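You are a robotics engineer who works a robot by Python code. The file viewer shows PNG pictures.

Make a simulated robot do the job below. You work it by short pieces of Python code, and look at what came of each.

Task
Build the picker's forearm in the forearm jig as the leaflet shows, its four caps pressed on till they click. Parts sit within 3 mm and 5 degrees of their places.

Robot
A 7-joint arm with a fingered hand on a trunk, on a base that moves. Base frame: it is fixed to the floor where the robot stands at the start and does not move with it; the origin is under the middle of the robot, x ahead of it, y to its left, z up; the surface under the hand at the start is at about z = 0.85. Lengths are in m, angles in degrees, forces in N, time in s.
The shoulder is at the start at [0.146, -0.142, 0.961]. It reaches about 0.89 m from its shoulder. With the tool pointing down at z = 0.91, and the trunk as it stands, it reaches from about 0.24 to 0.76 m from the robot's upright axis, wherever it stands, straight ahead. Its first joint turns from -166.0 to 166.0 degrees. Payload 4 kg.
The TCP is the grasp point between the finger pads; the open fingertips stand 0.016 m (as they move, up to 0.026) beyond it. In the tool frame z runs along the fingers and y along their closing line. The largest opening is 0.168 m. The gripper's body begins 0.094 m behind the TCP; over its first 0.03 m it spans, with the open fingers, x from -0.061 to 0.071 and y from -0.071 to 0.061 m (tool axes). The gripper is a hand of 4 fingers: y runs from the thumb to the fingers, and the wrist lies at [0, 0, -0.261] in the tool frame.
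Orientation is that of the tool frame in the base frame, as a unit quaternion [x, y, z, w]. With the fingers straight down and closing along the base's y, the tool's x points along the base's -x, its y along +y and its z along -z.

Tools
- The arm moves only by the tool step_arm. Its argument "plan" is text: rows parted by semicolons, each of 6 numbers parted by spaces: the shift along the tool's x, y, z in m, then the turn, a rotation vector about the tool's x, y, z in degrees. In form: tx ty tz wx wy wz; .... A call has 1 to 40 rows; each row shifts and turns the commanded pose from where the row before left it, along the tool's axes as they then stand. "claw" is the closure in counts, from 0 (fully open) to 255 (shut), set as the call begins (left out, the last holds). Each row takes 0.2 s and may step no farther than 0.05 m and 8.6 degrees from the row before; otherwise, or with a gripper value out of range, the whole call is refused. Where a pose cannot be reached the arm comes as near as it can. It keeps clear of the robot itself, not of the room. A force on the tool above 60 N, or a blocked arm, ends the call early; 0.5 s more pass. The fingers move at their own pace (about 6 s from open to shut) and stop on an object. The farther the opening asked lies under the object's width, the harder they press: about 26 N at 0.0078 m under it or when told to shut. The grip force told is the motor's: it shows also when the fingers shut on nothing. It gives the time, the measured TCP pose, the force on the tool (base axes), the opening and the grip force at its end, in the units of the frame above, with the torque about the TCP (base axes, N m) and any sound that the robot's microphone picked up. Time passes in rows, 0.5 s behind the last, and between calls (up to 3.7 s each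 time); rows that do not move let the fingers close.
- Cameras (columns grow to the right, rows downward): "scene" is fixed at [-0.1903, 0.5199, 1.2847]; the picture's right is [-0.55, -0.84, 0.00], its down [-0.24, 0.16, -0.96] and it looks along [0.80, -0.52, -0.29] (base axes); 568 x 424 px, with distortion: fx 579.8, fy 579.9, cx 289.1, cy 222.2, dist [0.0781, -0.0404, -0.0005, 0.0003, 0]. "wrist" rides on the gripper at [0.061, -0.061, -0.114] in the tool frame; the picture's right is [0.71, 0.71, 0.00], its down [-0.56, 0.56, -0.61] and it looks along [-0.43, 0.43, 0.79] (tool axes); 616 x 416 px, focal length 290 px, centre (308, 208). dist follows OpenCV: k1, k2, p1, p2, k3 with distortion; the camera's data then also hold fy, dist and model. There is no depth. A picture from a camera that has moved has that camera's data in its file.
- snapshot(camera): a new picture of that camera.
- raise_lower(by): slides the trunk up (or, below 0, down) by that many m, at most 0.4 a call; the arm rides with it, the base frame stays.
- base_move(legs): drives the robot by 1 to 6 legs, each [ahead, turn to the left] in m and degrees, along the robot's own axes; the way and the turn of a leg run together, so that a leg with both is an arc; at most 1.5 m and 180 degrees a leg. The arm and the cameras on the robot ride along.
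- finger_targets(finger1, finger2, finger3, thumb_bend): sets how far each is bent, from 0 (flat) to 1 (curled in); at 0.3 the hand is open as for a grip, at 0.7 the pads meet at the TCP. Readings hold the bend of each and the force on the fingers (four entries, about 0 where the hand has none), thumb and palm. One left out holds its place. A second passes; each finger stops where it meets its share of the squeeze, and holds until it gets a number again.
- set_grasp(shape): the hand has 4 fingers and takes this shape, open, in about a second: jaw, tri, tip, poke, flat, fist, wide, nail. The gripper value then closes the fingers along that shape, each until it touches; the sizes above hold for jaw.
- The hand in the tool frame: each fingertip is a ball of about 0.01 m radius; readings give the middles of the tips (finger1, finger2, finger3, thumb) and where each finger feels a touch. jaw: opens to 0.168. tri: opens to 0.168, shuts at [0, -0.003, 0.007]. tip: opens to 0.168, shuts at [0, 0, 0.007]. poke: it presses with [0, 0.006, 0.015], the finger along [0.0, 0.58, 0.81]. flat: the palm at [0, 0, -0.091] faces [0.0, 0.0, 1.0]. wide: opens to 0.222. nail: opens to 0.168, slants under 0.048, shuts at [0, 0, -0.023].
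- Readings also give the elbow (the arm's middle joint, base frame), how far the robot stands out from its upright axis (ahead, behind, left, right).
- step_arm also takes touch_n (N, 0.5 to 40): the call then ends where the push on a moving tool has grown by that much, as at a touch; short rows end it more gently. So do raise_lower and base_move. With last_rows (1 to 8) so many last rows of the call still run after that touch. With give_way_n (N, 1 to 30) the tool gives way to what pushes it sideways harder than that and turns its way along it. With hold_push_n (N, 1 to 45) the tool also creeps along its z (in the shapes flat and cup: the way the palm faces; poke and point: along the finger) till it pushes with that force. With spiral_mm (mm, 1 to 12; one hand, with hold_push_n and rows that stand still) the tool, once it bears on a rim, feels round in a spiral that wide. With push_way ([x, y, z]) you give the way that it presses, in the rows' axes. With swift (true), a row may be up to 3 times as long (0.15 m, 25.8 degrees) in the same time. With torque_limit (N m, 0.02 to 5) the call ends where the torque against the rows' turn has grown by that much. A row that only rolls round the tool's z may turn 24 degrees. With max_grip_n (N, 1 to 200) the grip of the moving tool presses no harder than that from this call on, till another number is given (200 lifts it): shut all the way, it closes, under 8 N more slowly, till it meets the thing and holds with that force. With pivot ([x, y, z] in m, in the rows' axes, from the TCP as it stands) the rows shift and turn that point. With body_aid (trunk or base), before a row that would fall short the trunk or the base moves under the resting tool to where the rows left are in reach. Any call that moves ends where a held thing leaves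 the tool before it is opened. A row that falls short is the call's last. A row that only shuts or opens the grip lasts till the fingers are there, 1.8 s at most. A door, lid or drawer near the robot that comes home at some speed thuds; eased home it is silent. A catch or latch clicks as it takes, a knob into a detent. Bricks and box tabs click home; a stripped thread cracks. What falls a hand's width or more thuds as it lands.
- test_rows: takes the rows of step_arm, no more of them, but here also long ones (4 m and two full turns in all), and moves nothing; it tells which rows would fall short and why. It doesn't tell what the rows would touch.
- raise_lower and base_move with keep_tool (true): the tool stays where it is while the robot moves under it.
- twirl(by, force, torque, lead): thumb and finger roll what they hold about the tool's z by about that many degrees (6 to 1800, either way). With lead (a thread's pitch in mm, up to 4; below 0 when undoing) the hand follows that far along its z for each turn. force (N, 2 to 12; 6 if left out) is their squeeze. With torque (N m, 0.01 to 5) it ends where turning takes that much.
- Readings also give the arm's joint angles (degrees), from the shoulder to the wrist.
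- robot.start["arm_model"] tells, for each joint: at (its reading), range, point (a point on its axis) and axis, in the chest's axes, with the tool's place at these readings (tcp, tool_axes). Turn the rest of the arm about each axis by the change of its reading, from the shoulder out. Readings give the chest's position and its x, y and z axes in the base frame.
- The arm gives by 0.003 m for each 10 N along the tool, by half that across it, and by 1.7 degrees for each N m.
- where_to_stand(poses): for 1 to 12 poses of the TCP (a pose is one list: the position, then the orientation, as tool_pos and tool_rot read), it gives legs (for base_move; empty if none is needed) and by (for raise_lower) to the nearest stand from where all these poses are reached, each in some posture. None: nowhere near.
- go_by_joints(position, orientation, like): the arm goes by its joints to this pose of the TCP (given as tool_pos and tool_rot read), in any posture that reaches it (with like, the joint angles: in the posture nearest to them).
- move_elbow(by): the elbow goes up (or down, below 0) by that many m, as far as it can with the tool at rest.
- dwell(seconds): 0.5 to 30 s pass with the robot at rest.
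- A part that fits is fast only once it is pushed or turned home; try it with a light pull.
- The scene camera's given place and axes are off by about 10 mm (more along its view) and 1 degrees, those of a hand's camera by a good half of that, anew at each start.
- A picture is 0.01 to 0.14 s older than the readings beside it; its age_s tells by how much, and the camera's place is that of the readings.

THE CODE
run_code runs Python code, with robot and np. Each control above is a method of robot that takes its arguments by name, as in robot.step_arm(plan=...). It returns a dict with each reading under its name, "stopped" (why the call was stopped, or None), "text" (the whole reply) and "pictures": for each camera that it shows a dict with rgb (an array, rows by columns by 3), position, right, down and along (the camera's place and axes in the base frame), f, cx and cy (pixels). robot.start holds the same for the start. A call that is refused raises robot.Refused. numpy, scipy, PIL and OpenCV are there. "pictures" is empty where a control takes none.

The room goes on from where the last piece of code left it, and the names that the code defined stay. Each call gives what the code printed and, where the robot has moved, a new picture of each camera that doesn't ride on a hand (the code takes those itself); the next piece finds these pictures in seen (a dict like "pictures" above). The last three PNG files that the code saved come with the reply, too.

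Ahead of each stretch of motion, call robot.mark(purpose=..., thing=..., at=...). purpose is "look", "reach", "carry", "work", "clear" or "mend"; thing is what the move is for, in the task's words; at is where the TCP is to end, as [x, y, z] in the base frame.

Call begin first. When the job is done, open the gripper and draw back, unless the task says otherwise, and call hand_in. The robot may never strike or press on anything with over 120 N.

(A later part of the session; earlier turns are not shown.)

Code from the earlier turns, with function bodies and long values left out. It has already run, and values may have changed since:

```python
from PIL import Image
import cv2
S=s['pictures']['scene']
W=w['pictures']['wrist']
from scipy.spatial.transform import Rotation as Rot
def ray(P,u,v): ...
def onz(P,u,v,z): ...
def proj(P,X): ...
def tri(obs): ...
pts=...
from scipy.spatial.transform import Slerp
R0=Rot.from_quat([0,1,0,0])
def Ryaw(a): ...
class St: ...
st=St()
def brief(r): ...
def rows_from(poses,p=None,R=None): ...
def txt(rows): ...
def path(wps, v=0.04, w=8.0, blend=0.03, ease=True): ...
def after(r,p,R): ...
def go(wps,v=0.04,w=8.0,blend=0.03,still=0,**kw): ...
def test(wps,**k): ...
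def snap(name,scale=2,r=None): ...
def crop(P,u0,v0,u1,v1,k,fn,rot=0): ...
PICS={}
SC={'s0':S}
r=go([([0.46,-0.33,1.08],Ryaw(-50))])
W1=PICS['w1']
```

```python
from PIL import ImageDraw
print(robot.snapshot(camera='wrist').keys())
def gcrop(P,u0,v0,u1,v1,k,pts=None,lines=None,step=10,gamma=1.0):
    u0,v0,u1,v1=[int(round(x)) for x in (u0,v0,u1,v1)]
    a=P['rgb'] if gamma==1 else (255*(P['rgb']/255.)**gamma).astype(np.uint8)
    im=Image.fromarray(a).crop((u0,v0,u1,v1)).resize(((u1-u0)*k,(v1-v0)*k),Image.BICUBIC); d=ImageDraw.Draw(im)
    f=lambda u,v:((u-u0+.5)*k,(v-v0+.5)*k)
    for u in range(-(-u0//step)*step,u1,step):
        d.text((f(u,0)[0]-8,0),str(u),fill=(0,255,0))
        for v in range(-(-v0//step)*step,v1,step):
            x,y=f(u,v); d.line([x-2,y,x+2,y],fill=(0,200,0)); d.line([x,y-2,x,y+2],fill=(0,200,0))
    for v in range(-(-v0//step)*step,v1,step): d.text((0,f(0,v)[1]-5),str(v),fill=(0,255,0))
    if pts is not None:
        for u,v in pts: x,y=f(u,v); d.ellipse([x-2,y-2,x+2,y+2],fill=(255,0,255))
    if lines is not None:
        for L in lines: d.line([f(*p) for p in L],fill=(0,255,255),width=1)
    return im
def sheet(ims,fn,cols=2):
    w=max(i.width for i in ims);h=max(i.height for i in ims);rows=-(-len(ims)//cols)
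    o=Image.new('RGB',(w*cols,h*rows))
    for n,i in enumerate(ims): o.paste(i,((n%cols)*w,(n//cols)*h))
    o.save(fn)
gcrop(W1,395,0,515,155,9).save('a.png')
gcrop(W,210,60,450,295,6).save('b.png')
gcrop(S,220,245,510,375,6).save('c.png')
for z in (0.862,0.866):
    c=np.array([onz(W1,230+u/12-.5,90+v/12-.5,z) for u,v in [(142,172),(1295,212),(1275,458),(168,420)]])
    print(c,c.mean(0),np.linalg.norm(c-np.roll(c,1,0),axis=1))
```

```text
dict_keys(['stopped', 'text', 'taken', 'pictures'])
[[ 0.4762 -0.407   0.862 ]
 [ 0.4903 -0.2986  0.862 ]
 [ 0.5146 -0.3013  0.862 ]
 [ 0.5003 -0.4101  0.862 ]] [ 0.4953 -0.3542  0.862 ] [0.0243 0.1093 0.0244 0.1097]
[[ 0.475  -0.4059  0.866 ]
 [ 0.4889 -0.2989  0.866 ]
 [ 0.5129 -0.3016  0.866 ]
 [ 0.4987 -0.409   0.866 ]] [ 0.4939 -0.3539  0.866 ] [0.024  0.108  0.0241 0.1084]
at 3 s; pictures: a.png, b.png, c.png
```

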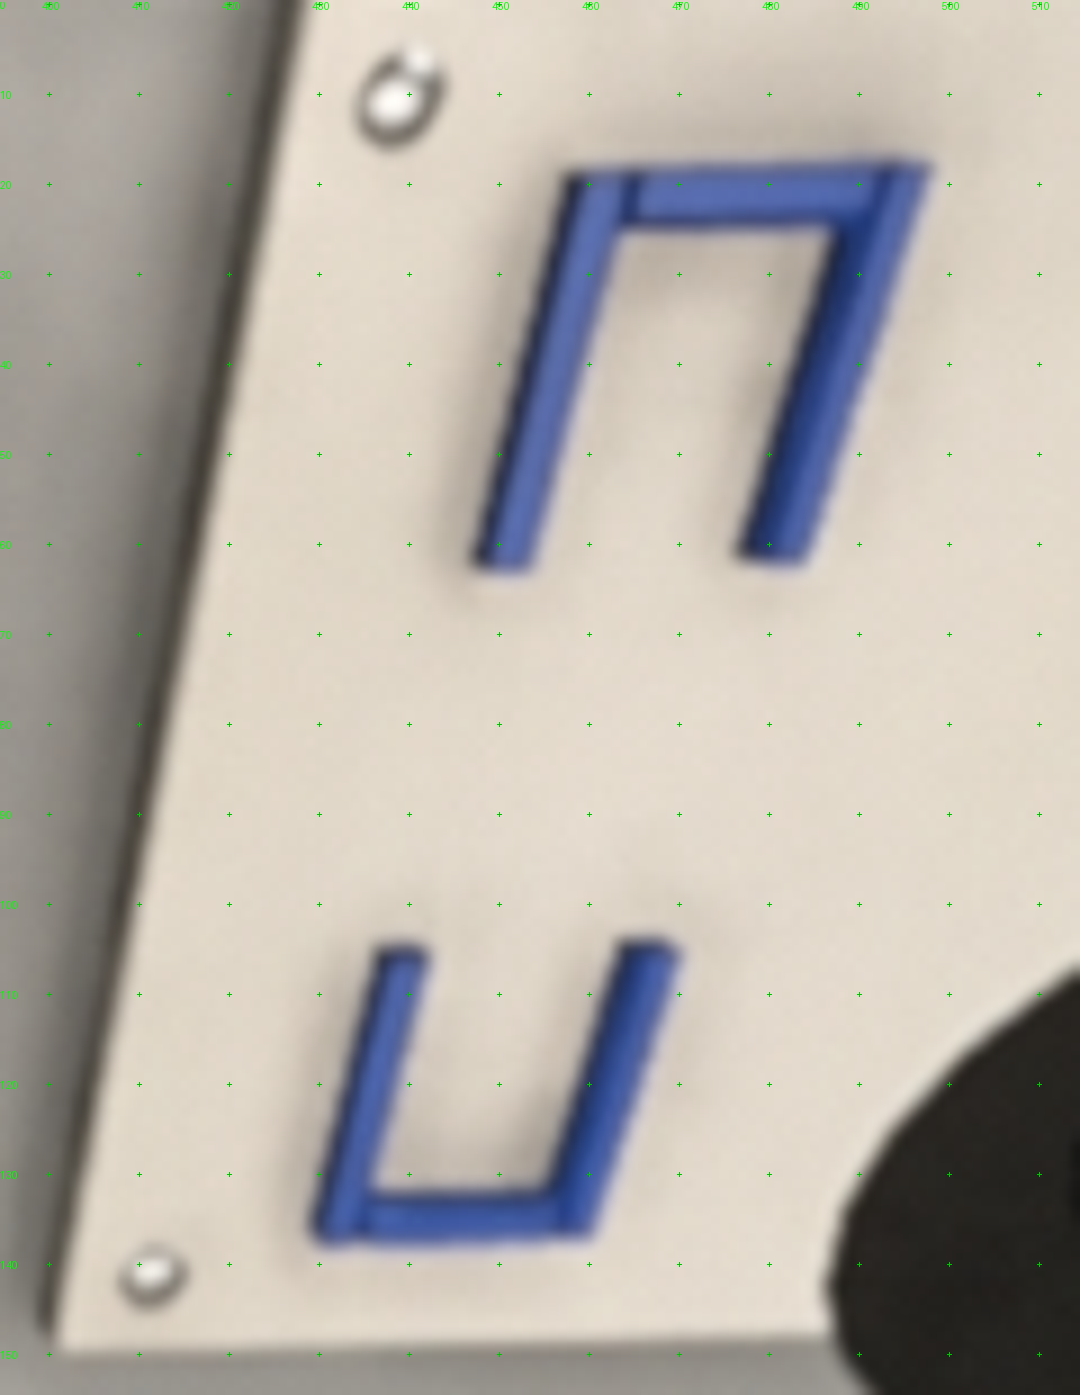

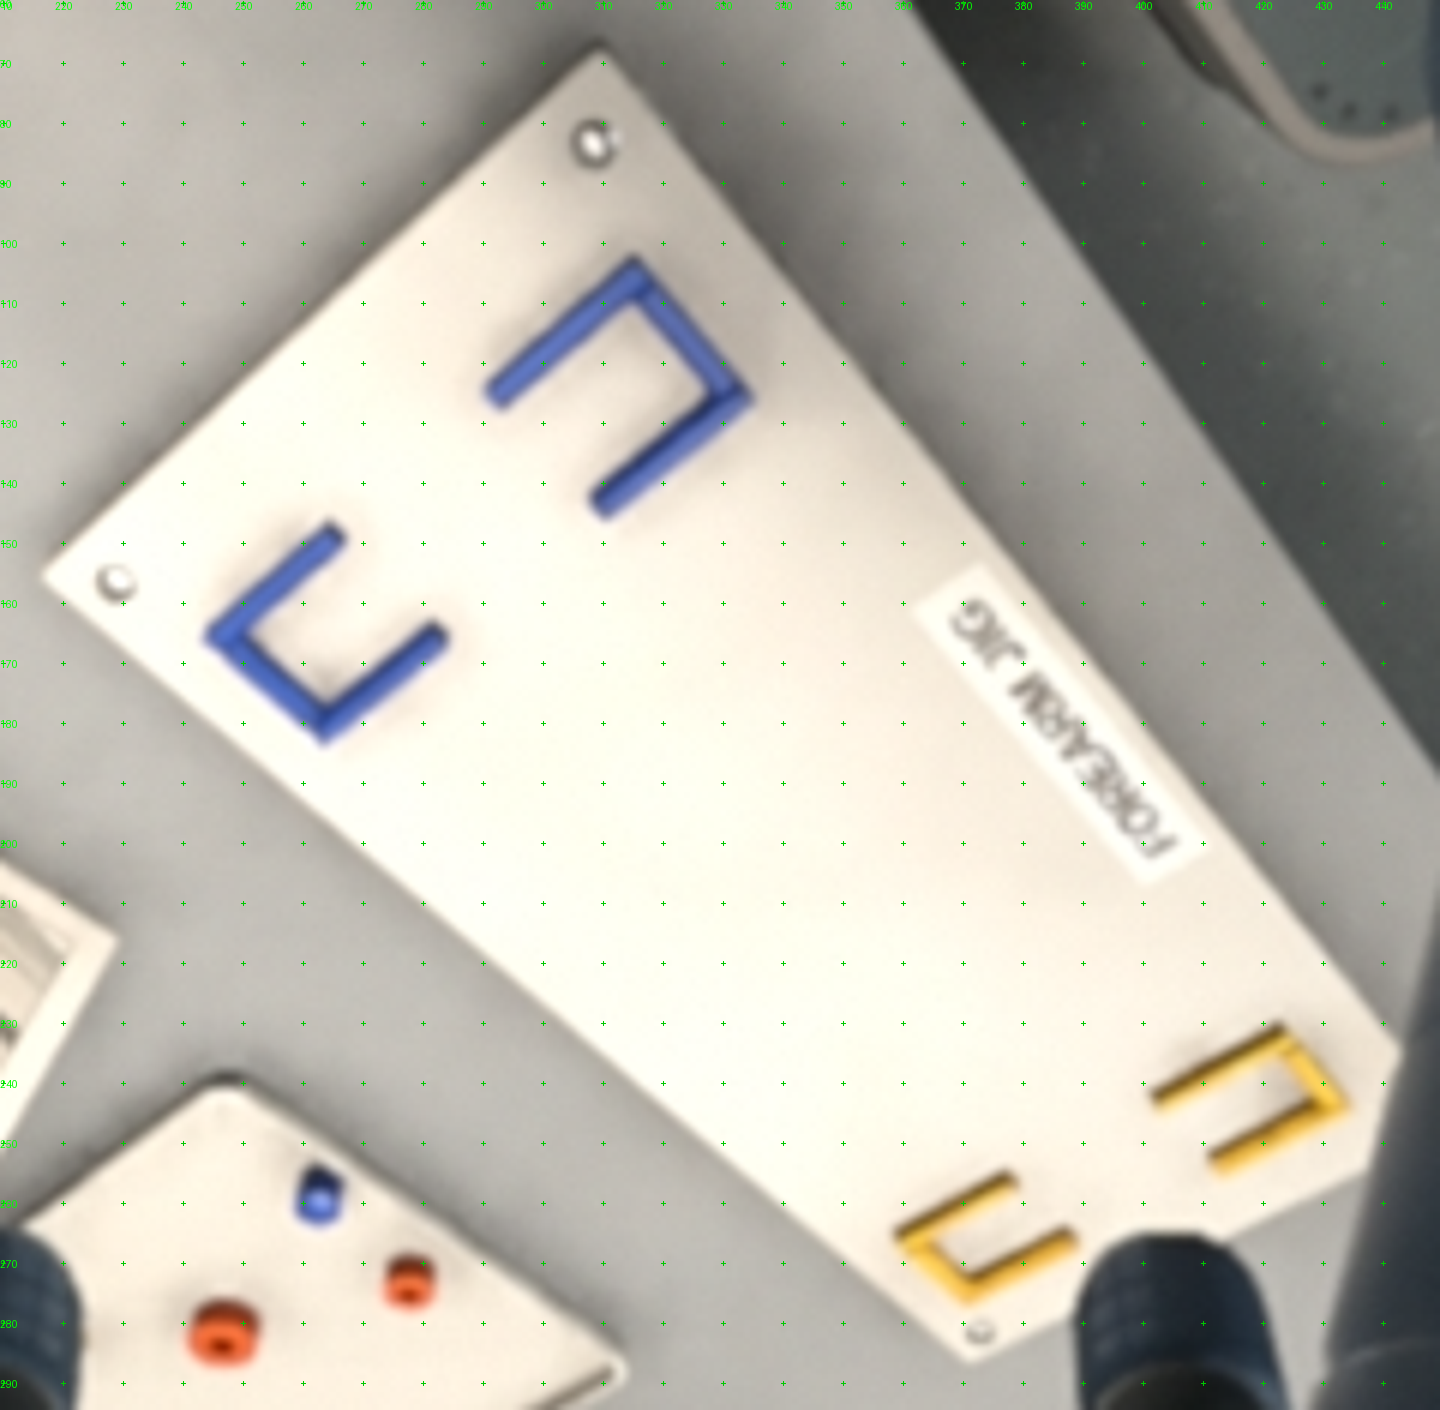

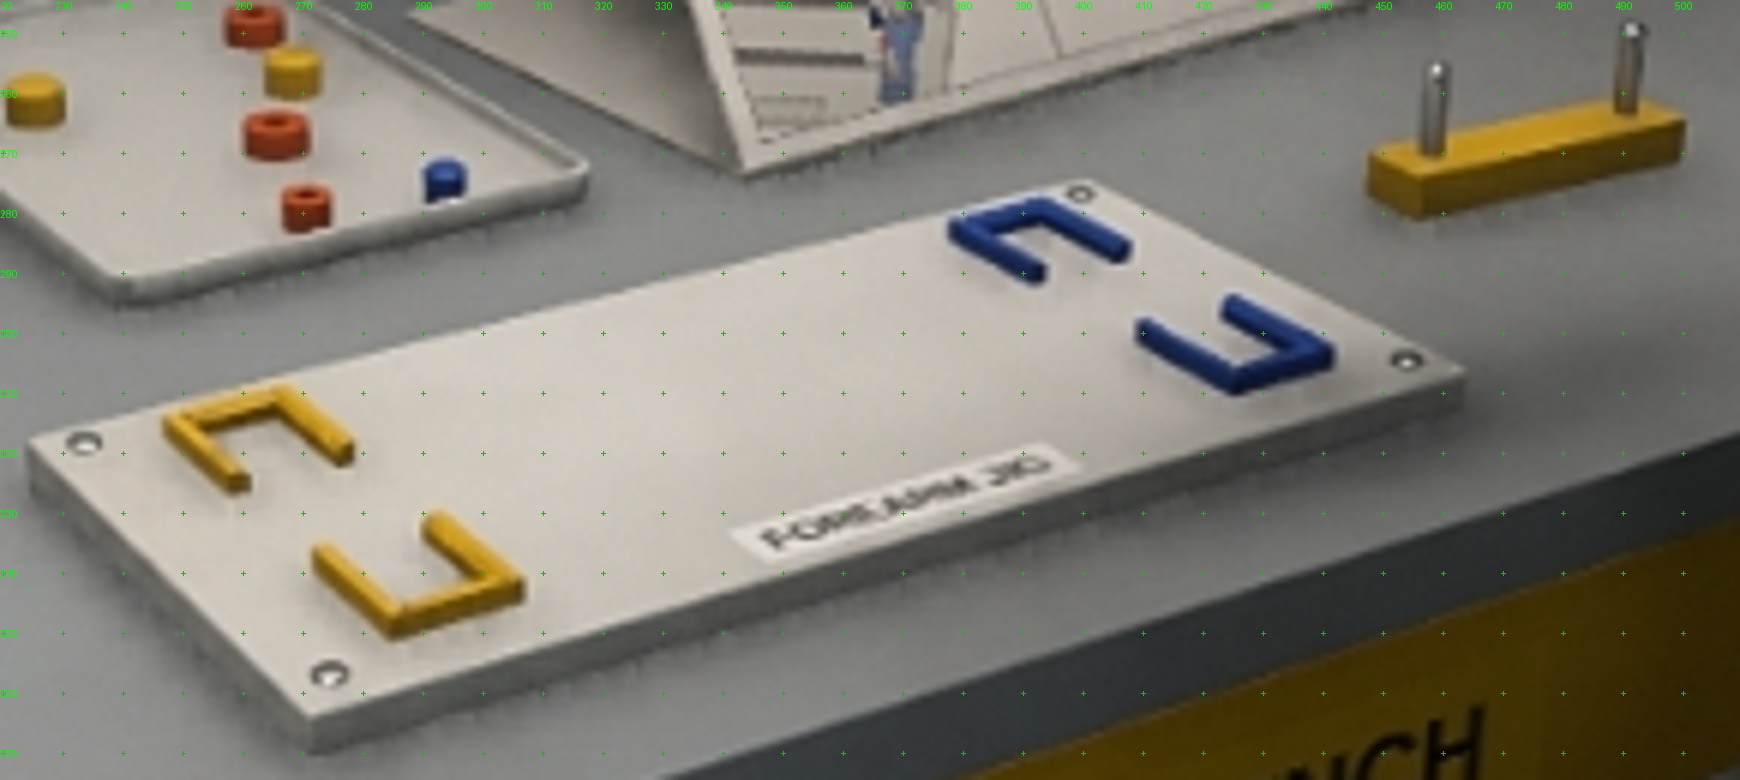

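```python
def claw(g): return int(round(255*(1-g/0.168)))
robot.mark(purpose='reach',thing='yellow crossbar',at=[0.494,-0.354,0.93])
r=go([([0.494,-0.354,0.93],Ryaw(-97.4))],v=0.015,claw=claw(0.055))
print(r['fingertips'],r['joint angles'],r['elbow'])
W2=snap('w2')
```

```text
t 5.5 pos [ 0.4923 -0.3541  0.9314] cmd [ 0.494 -0.354  0.93 ] eul [ -0.16  -0.01 -97.29] F [0.1, 0.0, -0.2] M [0.03, 0.02, 0.02] gap 0.0546 grip 0.0 ff [0.1, 0.0, 0.1, 0.0, 0.0, 0.1] stop None
   > joints allow a turn about the tool's z of: [210.0, -150.0]
[[0.1242, -0.0007, -0.0127], [-0.0004, 0.0364, 0.0065], [-0.1236, -0.0005, -0.0136], [-0.0004, -0.0368, 0.0064]] [47.4, -11.5, 19.4, 94.7, -0.1, 66.1, -28.5] [0.2676, -0.1919, 1.2777]
at 5 s; pictures: scene, w2.png
```

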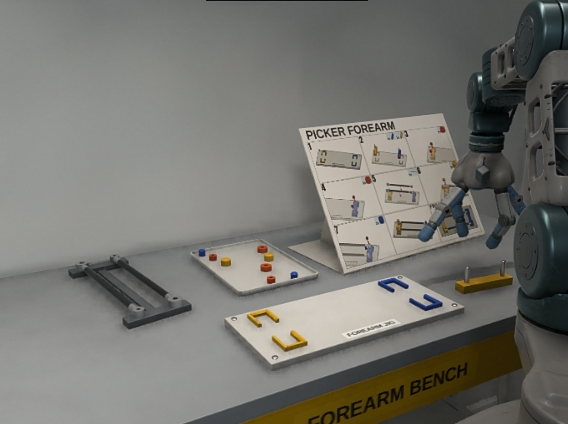

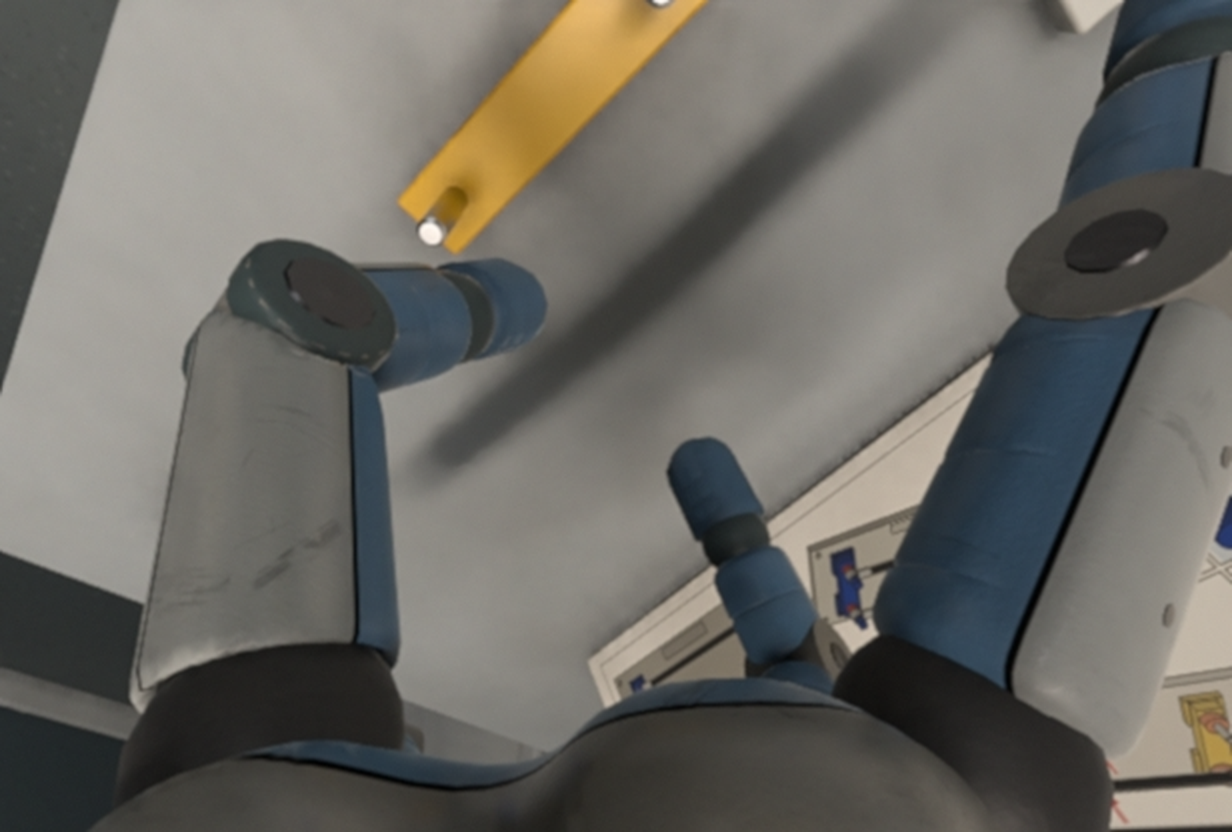

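```python
S2=robot.snapshot(camera='scene')['pictures']['scene'];SC['s2']=S2
W2b=snap('w2b',0)
sheet([gcrop(SC['s1'],400,190,530,310,6),gcrop(S2,400,190,530,310,6)],'a.png')
gcrop(W2b,180,0,380,140,7).save('b.png')
Image.fromarray(W2b['rgb']).resize((1232,832),Image.LANCZOS).save('c.png')
for u,v in [(398,203),(457,255),(570,0),(708,0)]: print(onz(W2,u/2-.25,v/2-.25,0.864))
for u,v in [(440,460),(950,10)]: print('shadow',onz(W2,u/2-.25,v/2-.25,0.85))
```

```text
[ 0.4237 -0.3724  0.864 ]
[ 0.4457 -0.3761  0.864 ]
[ 0.4363 -0.2993  0.864 ]
[ 0.4636 -0.2782  0.864 ]
shadow [ 0.4856 -0.4729  0.85  ]
shadow [ 0.519  -0.2387  0.85  ]
at 5 s; pictures: a.png, b.png, c.png
```

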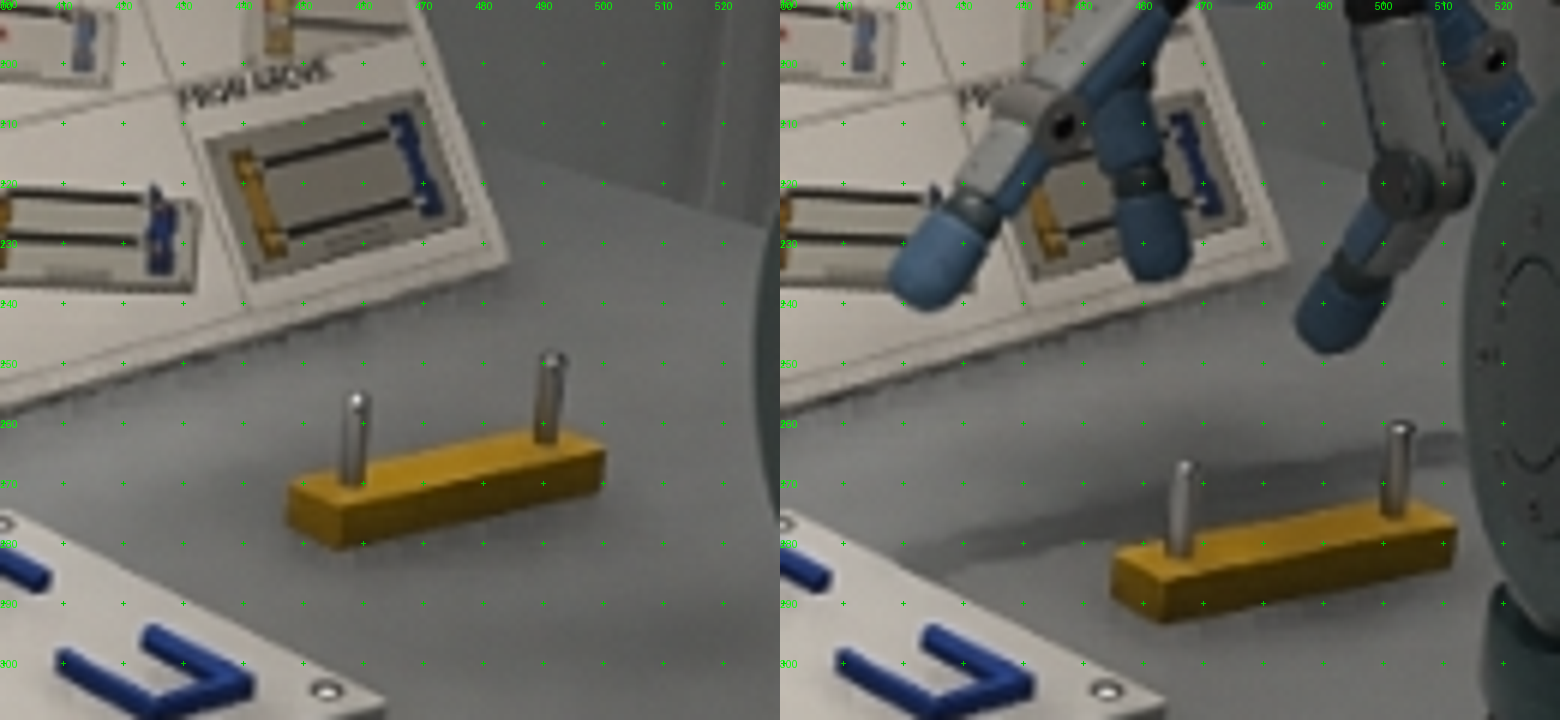

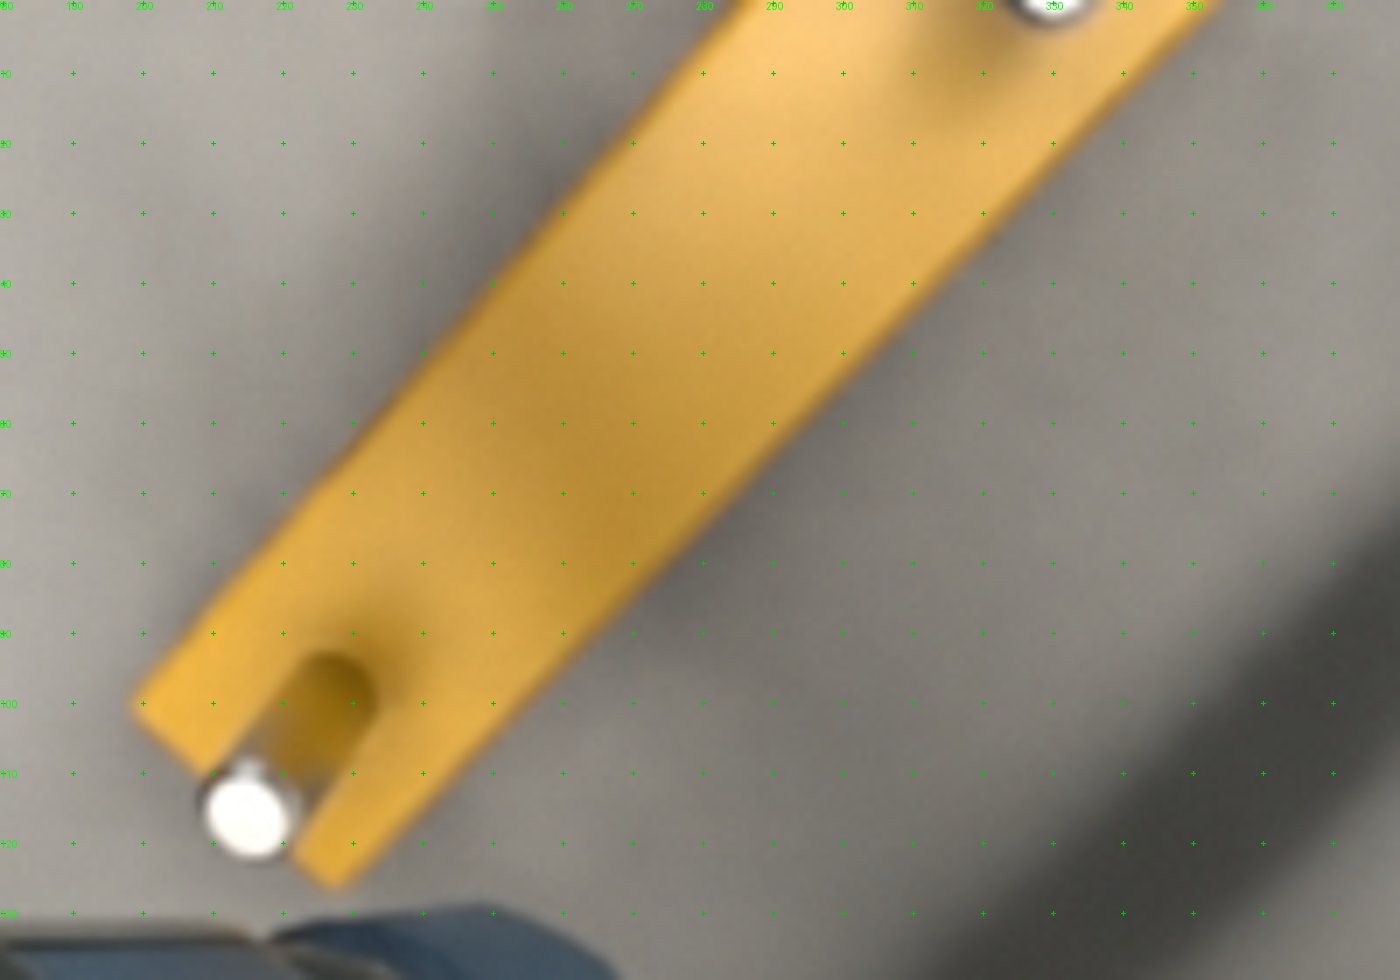

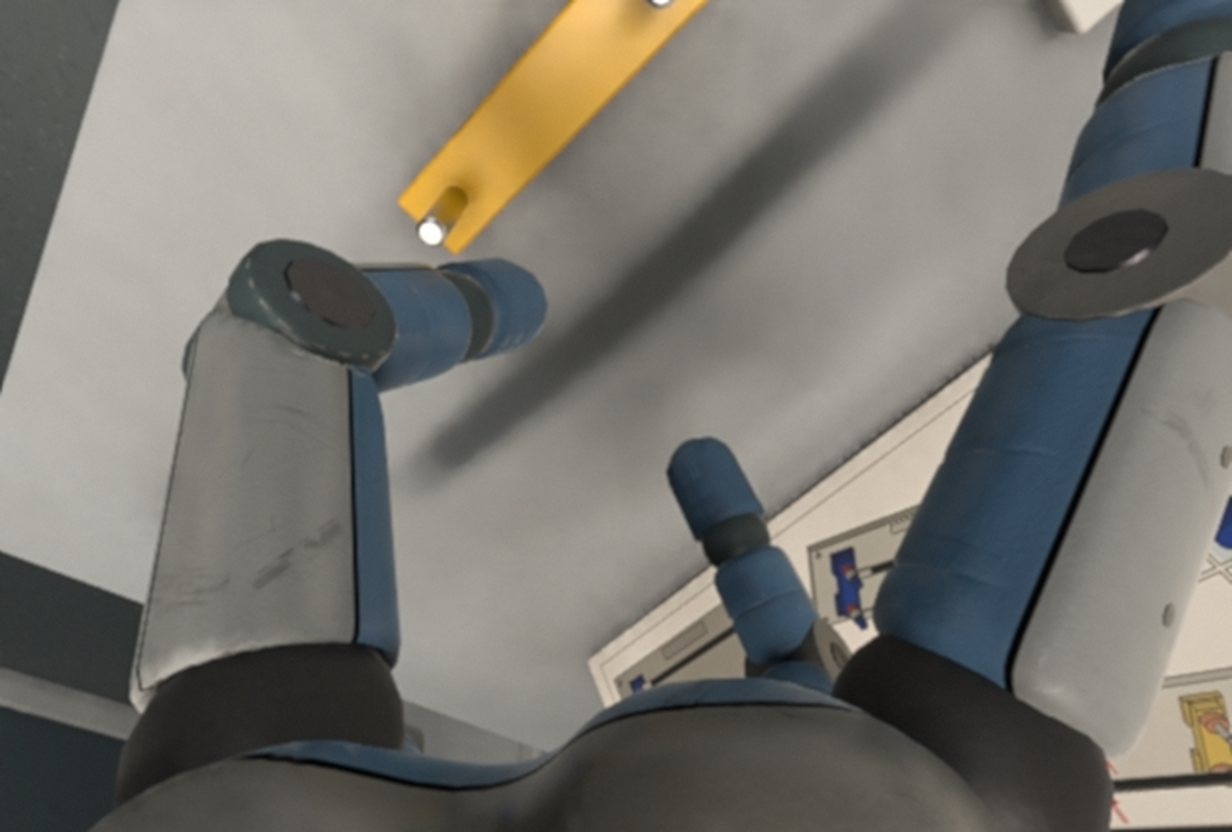

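```python
for P in (W2,W2b):
    Rm=P['tR'].inv(); print(P['position'],Rm.apply(P['position']-P['tp']),Rm.apply(P['right']),Rm.apply(P['down']),Rm.apply(P['along']))
sheet([gcrop(W2b,510,0,570,40,12),gcrop(W2b,270,310,330,350,12),gcrop(W1,410,175,470,215,12),gcrop(W,150,55,210,95,12)],'a.png')
sheet([gcrop(S,400,160,530,210,10,pts=proj(S,W['tp']+R0.apply(W['tips']))),gcrop(SC['s1'],400,130,530,180,10,pts=proj(S,W1['tp']+W1['tR'].apply(W1['tips']))),gcrop(S2,400,210,530,260,10,pts=proj(S,W2['tp']+W2['tR'].apply(W2['tips'])))],'b.png',1)
gcrop(W2b,200,110,400,280,7,pts=proj(W2b,W2['tp']+W2['tR'].apply(W2['tips']))).save('c.png')
```

```text
[ 0.4419 -0.2872  1.0427] [ 0.0599 -0.0588 -0.1111] [ 0.7075  0.7066 -0.0008] [-0.5587  0.5586 -0.613 ] [-0.4327  0.4343  0.7901]
[ 0.4419 -0.2872  1.0427] [ 0.0599 -0.0588 -0.1111] [ 0.7075  0.7066 -0.0008] [-0.5587  0.5586 -0.613 ] [-0.4327  0.4343  0.7901]
at 5 s; pictures: a.png, b.png, c.png
```

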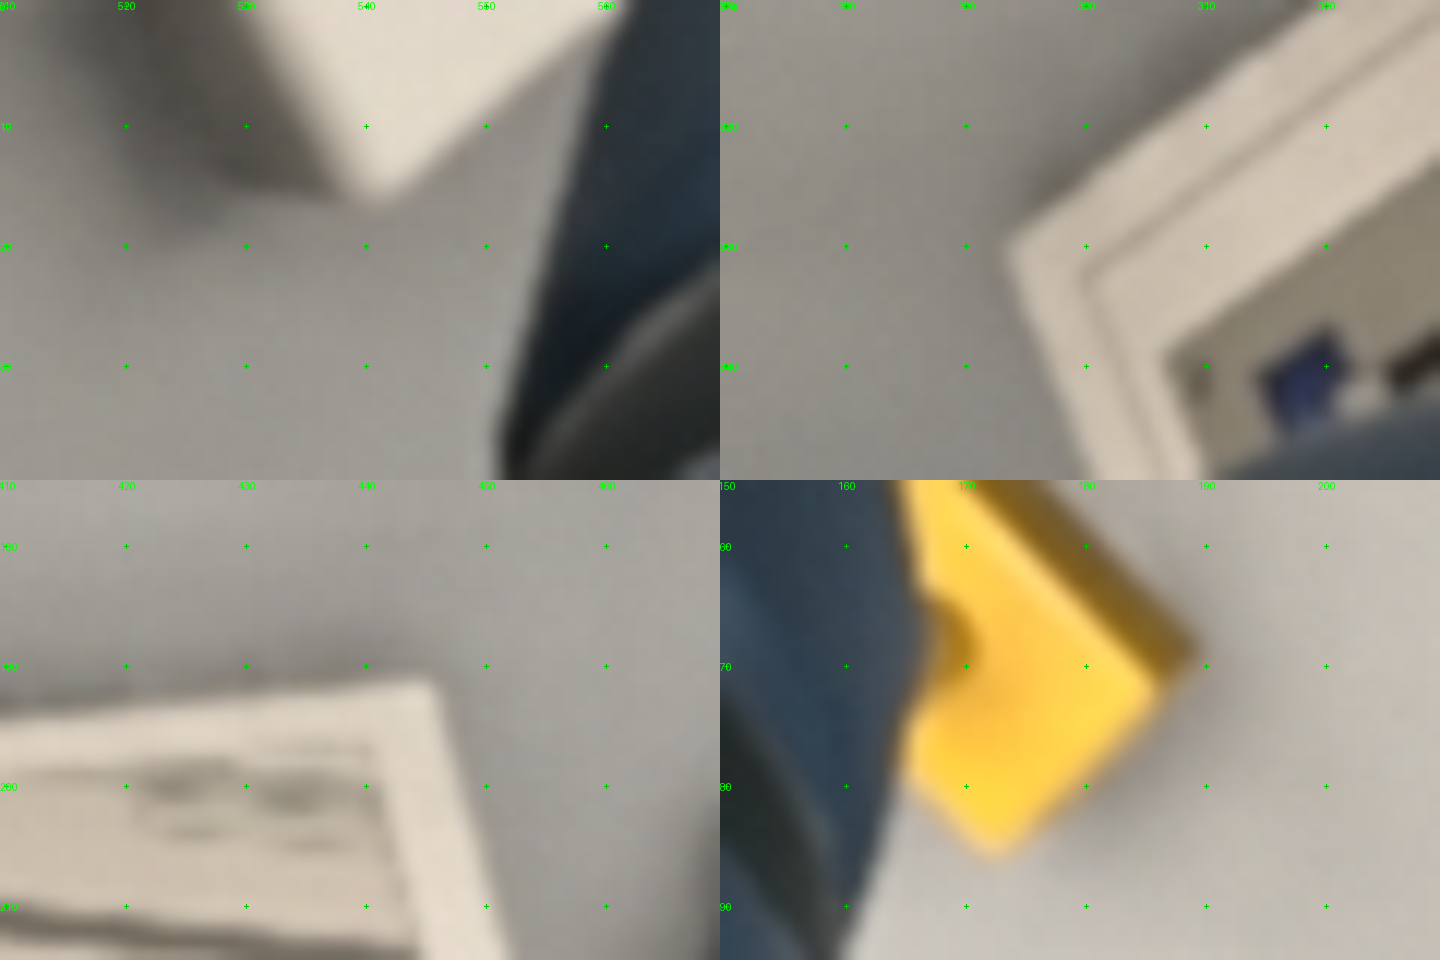

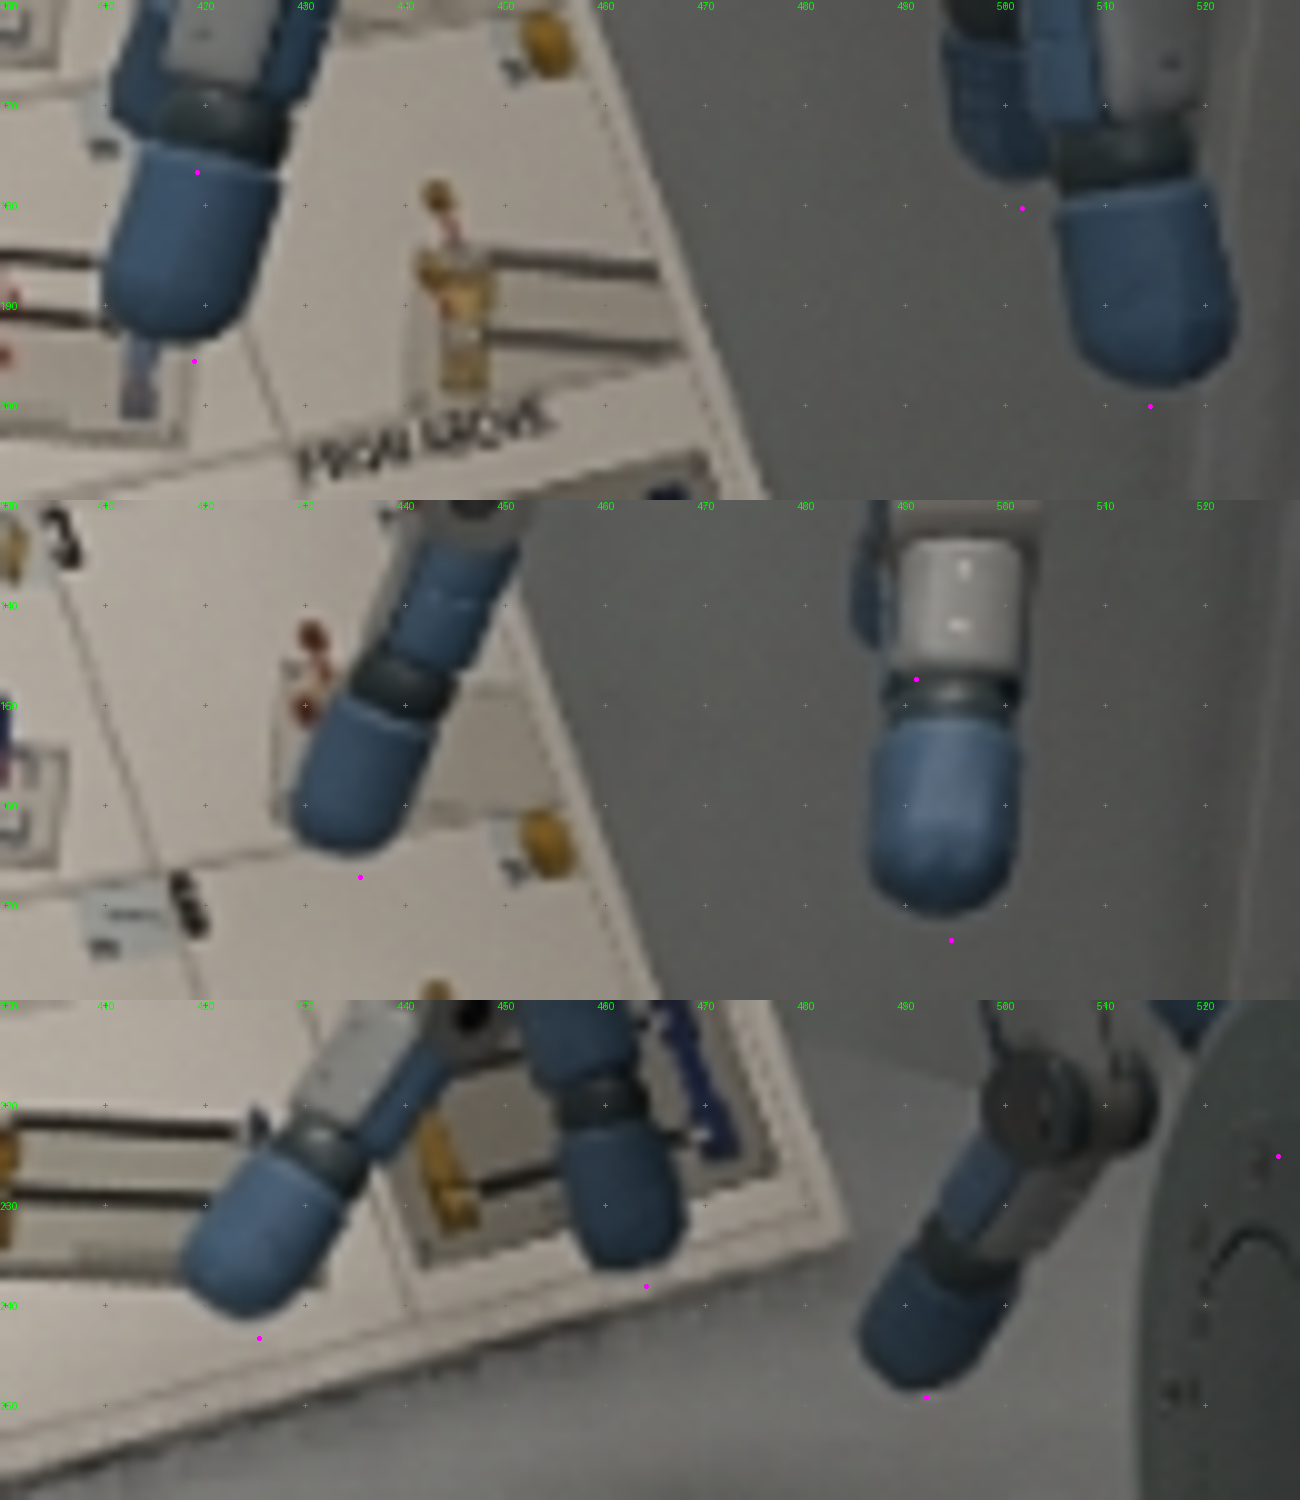

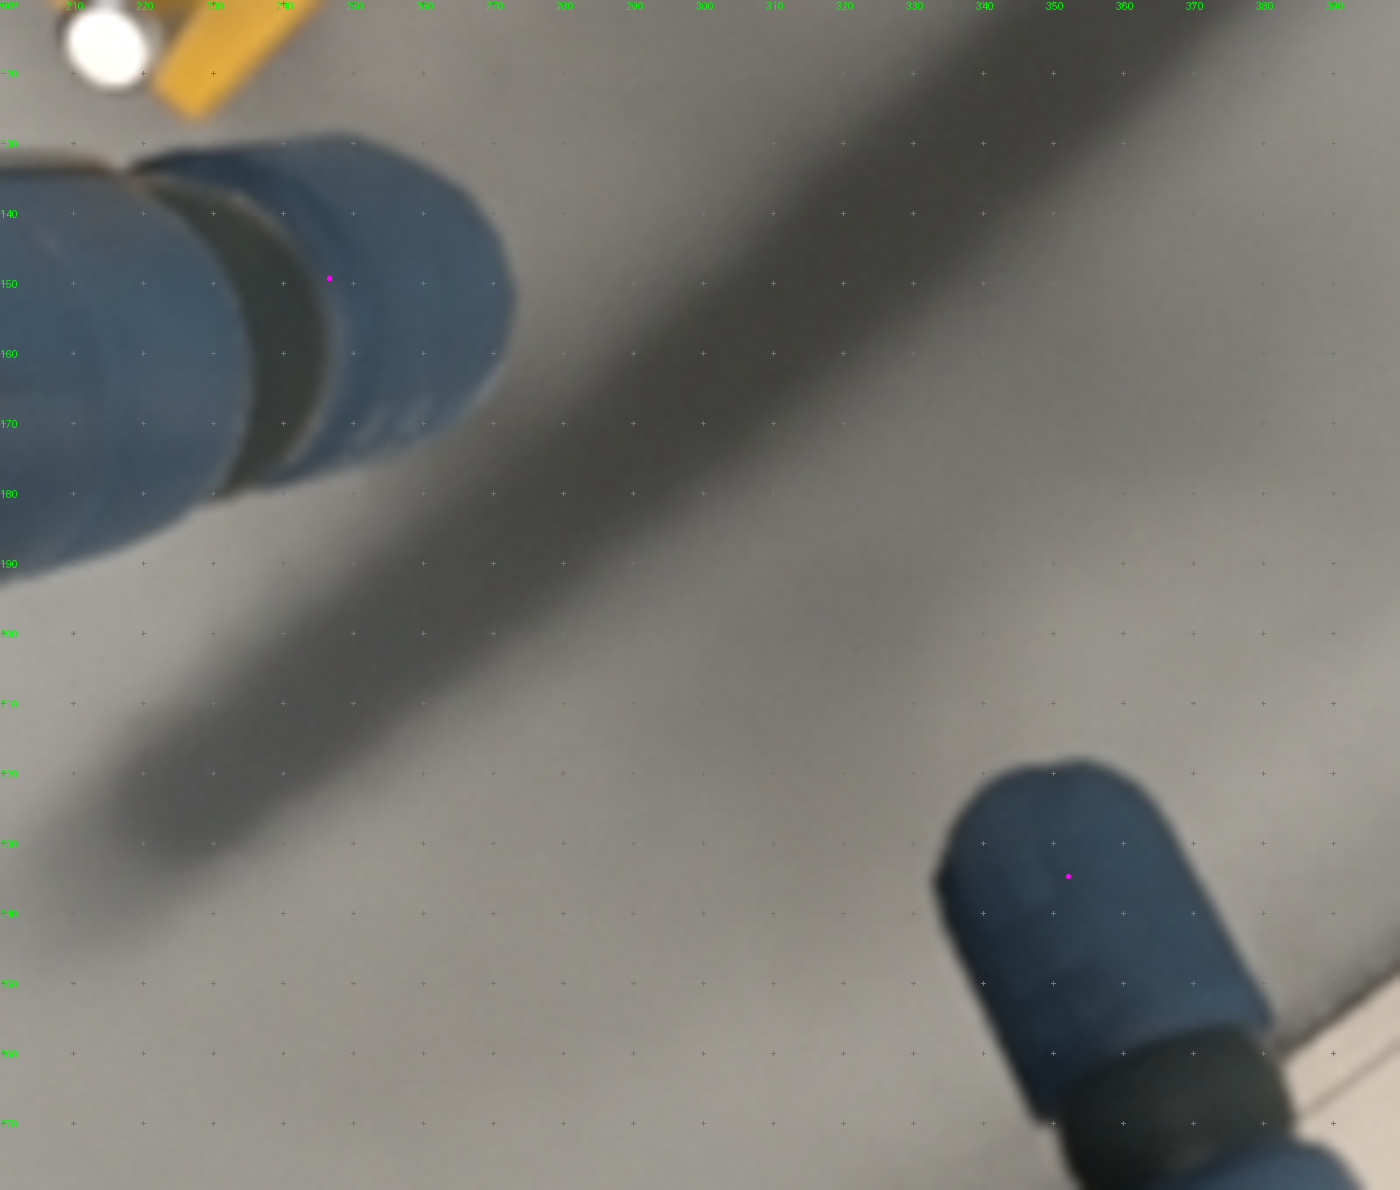

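```python
from scipy.optimize import least_squares
def camR(P): return Rot.from_matrix(np.stack([P['right'],P['down'],P['along']],1))
C_t=np.mean([P['cR'].inv().apply(P['position']-P['cp']) for P in (W,W1,W2)],0)
C_R=Rot.concatenate([P['cR'].inv()*camR(P) for P in (W,W1,W2)]).mean()
print(C_t,C_R.as_matrix().T)
def toolpose(P,wc=0.5):
    R=camR(P)*C_R.inv(); p=P['position']-R.apply(C_t)
    if np.linalg.norm(p-P['cp'])>0.0025: wc=0
    return p*(1-wc)+wc*P['cp'], R*Rot.from_rotvec(wc*(R.inv()*P['cR']).as_rotvec())
def mk(P,pos,R):
    Q=dict(P);M=R.as_matrix();Q['position']=pos;Q['right'],Q['down'],Q['along']=M.T;return Q
cal=np.zeros(12); dv={}
def camw(name,c=None,d=None):
    c=cal if c is None else c; P=PICS[name]; p,R=toolpose(P)
    d=dv.get(name,np.zeros(6)) if d is None else d
    p=p+d[:3];R=Rot.from_rotvec(d[3:])*R
    Q=mk(P,p+R.apply(C_t+c[:3]),R*Rot.from_rotvec(c[3:6])*C_R);Q['T']=(p,R);return Q
def camt(name,c=None):
    c=cal if c is None else c; return mk(PICS[name],C_t+c[:3],Rot.from_rotvec(c[3:6])*C_R)
def cams(P=None,c=None):
    c=cal if c is None else c; P=S if P is None else P
    return mk(P,S['position']+c[6:9],Rot.from_rotvec(c[9:12])*camR(S))
OBS={'cNR':{'w0':(309.2,66.5),'s':(463.7,306)},'cFR':{'w0':(216,155.3),'w1':(400.8,150),'s':(400.7,274.1),'w2':(540.3,17.3)},
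'cFL':{'w0':(371,286.5),'s':(223.7,317.6)},'cNL':{'s':(271,363.5)},
'sNR':{'w0':(308.5,83.2),'w1':(439,10.2),'s':(453.8,304.4)},'sFR':{'w0':(228.8,156.6),'w1':(411.6,141.3),'s':(399.5,276.7)},'sFL':{'w0':(372.8,281.4),'s':(233.5,318.3)},
'lBL':{'w0':(229.5,215.5),'w1':(445.8,191.0),'s':(343.7,273.7)},'lBR':{'w2':(293.2,329.6),'s':(484.6,233.3)},
'y1':{'w1':(241.4,103.9),'s':(500.3,264.2)},'y2':{'w1':(337.4,107.2),'s':(456.2,273.6),'w0':(186.3,72)},'y3':{'w1':(335.7,127.7),'s':(447.5,269.5),'w0':(172.5,86.6)},
'y2b':{'w0':(189.8,68.5),'s':(456,281.2),'w1':(335.8,103.7)},
'yp1':{'w1':(251.3,125),'s':(491.6,248.8)},'yp2':{'w1':(325,127.8),'s':(459.2,255.5)},
'Y1':{'w2':(197.8,100.2),'s':(512.3,276.5)},'Yp1':{'w2':(214.8,116.3),'s':(503,260.5)},
'bcap':{'w0':(262.7,260.2),'s':(293.7,272.5)},'rs1':{'w0':(277.6,275),'s':(270.6,276.7)},'rl1':{'w0':(246.5,283.3),'s':(265.5,265.1)}}
TIPS=[('w0',1,'s',(417,187.5)),('w0',0,'s',(514.5,191.5)),('w0',3,'s',(501,171.8)),('w1',1,'s',(434.2,159.6)),('w1',0,'s',(493.8,164.7)),('w2',0,'s',(424,235.5)),('w2',1,'s',(462.6,231.6)),('w2',3,'s',(491.2,242.8)),('w2',1,'t',(351.5,235)),('w2',3,'t',(249.5,152))]
def BA(verbose=True):
    global cal,dv,PT
    views=sorted({v for o in OBS.values() for v in o if v!='s'}|{t[0] for t in TIPS}); names=list(OBS)
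    X0=[]
    for n in names:
        ob=[(cams() if v=='s' else camw(v),*uv) for v,uv in OBS[n].items()]
        X0.append(tri(ob)[0] if len(ob)>1 else onz(*ob[0],0.86))
    x0=np.r_[cal,np.concatenate([dv.get(v,np.zeros(6)) for v in views]),np.ravel(X0)]
    def res(x,show=False):
        c=x[:12];d=x[12:12+6*len(views)].reshape(-1,6);X=dict(zip(names,x[12+6*len(views):].reshape(-1,3)))
        C={v:camw(v,c,d[i]) for i,v in enumerate(views)};C['s']=cams(None,c);C['t']=camt('w0',c)
        r=[c[:3]/0.003,c[3:6]/0.007,c[6:9]/0.01,c[9:]/0.015,(d/np.r_[[0.0003]*3,[0.001]*3]).ravel()]
        for n in names:
            e={v:proj(C[v],X[n])[0]-uv for v,uv in OBS[n].items()}; r+=[q/0.35 for q in e.values()]
            if show: print(n,X[n],{k:q.round(1).tolist() for k,q in e.items()})
        for v,i,k,uv in TIPS:
            t=PICS[v]['tips'][i]
            if k=='s': p,R=C[v]['T'];t=p+R.apply(t)
            e=proj(C[k],t)[0]-uv;r.append(e/(0.8 if k=='s' else 1.5))
            if show: print(v,i,k,e)
        r.append(EXTRA(X))
        return np.concatenate(r)
    s=least_squares(res,x0,x_scale=0.001,loss='soft_l1',f_scale=2)
    cal=s.x[:12];dv.update(zip(views,s.x[12:12+6*len(views)].reshape(-1,6)));PT=dict(zip(names,s.x[12+6*len(views):].reshape(-1,3)))
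    if verbose: res(s.x,True)
    print('cal',cal,'\nsd',np.sqrt(np.diag(np.linalg.inv(s.jac.T@s.jac)))[:12],s.cost)
def EXTRA(X):
    z=X['cNR'][2]
    return np.r_[X['cFR'][2]-z,X['cFL'][2]-z,X['cNL'][2]-z,(X['cNL']-X['cFL']-X['cNR']+X['cFR'])[:2],X['y1'][2]-X['y2'][2],X['y3'][2]-X['y2'][2],X['Y1'][2]-X['y2'][2],X['yp1'][2]-X['yp2'][2],X['yp1'][2]-X['Yp1'][2],X['sNR'][2]-X['sFR'][2],X['sNR'][2]-X['sFL'][2]]/0.0001
BA()
print(np.linalg.norm(PT['cNR']-PT['cFR']),np.linalg.norm(PT['cFL']-PT['cFR']),np.linalg.norm(PT['y1']-PT['y2']),np.linalg.norm(PT['y3']-PT['y2']),np.linalg.norm(PT['yp1']-PT['yp2']))
```

```text
[ 0.0602 -0.0605 -0.113 ] [[ 0.7063  0.7079 -0.0001]
 [-0.559   0.5576 -0.6137]
 [-0.4345  0.4335  0.7895]]
cNR [ 0.3885 -0.2063  0.8604] {'w0': [-0.0, 0.3], 's': [0.5, 0.1]}
cFR [ 0.5474 -0.2161  0.8604] {'w0': [0.1, 0.1], 'w1': [-0.1, -0.1], 's': [-0.5, -0.1], 'w2': [-0.1, 0.0]}
cFL [0.5701 0.1422 0.8604] {'w0': [0.1, 0.1], 's': [0.1, -0.0]}
cNL [0.4112 0.152  0.8604] {'s': [-0.0, -0.0]}
sNR [ 0.4007 -0.1954  0.8612] {'w0': [-0.3, -0.1], 'w1': [0.2, -0.0], 's': [0.0, 0.1]}
sFR [ 0.5365 -0.2039  0.8612] {'w0': [-0.0, -0.2], 'w1': [0.1, 0.2], 's': [-0.0, 0.2]}
sFL [0.558  0.1312 0.8612] {'w0': [0.1, 0.0], 's': [0.0, -0.1]}
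lBL [ 0.6232 -0.1418  0.8526] {'w0': [0.2, -0.0], 'w1': [-0.2, 0.0], 's': [-0.1, -0.2]}
lBR [ 0.6363 -0.5651  0.852 ] {'w2': [0.2, -0.0], 's': [0.4, -0.0]}
y1 [ 0.4714 -0.4048  0.8643] {'w1': [0.2, 0.2], 's': [0.5, -0.1]}
y2 [ 0.4846 -0.2957  0.8643] {'w1': [0.2, 0.1], 's': [-0.1, 0.2], 'w0': [-0.1, -0.2]}
y3 [ 0.5087 -0.2985  0.8643] {'w1': [0.0, -0.2], 's': [-0.4, -0.1], 'w0': [-0.1, -0.1]}
y2b [ 0.4851 -0.2966  0.8494] {'w0': [-0.0, -0.1], 's': [-0.4, -0.1], 'w1': [-0.0, -0.1]}
yp1 [ 0.4857 -0.3921  0.8937] {'w1': [0.0, 0.0], 's': [0.1, 0.1]}
yp2 [ 0.4956 -0.3124  0.8937] {'w1': [-0.1, -0.2], 's': [-0.4, -0.1]}
Y1 [ 0.4202 -0.3698  0.8643] {'w2': [-0.1, 0.0], 's': [-0.1, -0.0]}
Yp1 [ 0.4342 -0.3583  0.8937] {'w2': [0.0, -0.0], 's': [0.0, -0.1]}
bcap [ 0.6547 -0.0482  0.8644] {'w0': [-0.1, 0.4], 's': [0.3, 0.4]}
rs1 [ 0.6665 -0.0041  0.8627] {'w0': [-0.0, 0.1], 's': [0.1, 0.1]}
rl1 [ 0.7251 -0.0282  0.8617] {'w0': [0.0, -0.1], 's': [-0.0, -0.0]}
w0 1 s [ 0.6601 -0.2793]
w0 0 s [-0.2901 -0.3365]
w0 3 s [ 0.2508 -0.1511]
w1 1 s [0.3422 0.1571]
w1 0 s [0.4013 0.4753]
w2 0 s [-0.2506  1.08  ]
w2 1 s [ 0.1621 -0.2437]
w2 3 s [-0.2896 -0.4731]
w2 1 t [-1.6264 -0.349 ]
w2 3 t [1.7541 2.5167]
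cal [ 0.0033 -0.0029 -0.0054  0.0021  0.0054 -0.0054  0.0032 -0.0071 -0.008   0.0076  0.0024 -0.0012] 
sd [0.0007 0.0007 0.0007 0.0021 0.0022 0.0036 0.0036 0.0037 0.0025 0.0017 0.0023 0.0032] 21.562672032253502
0.15920438076421844 0.35903756352712546 0.10987484889853491 0.02420095582658592 0.08025885338936453
at 5 s; pictures: none, as the robot has not moved
```

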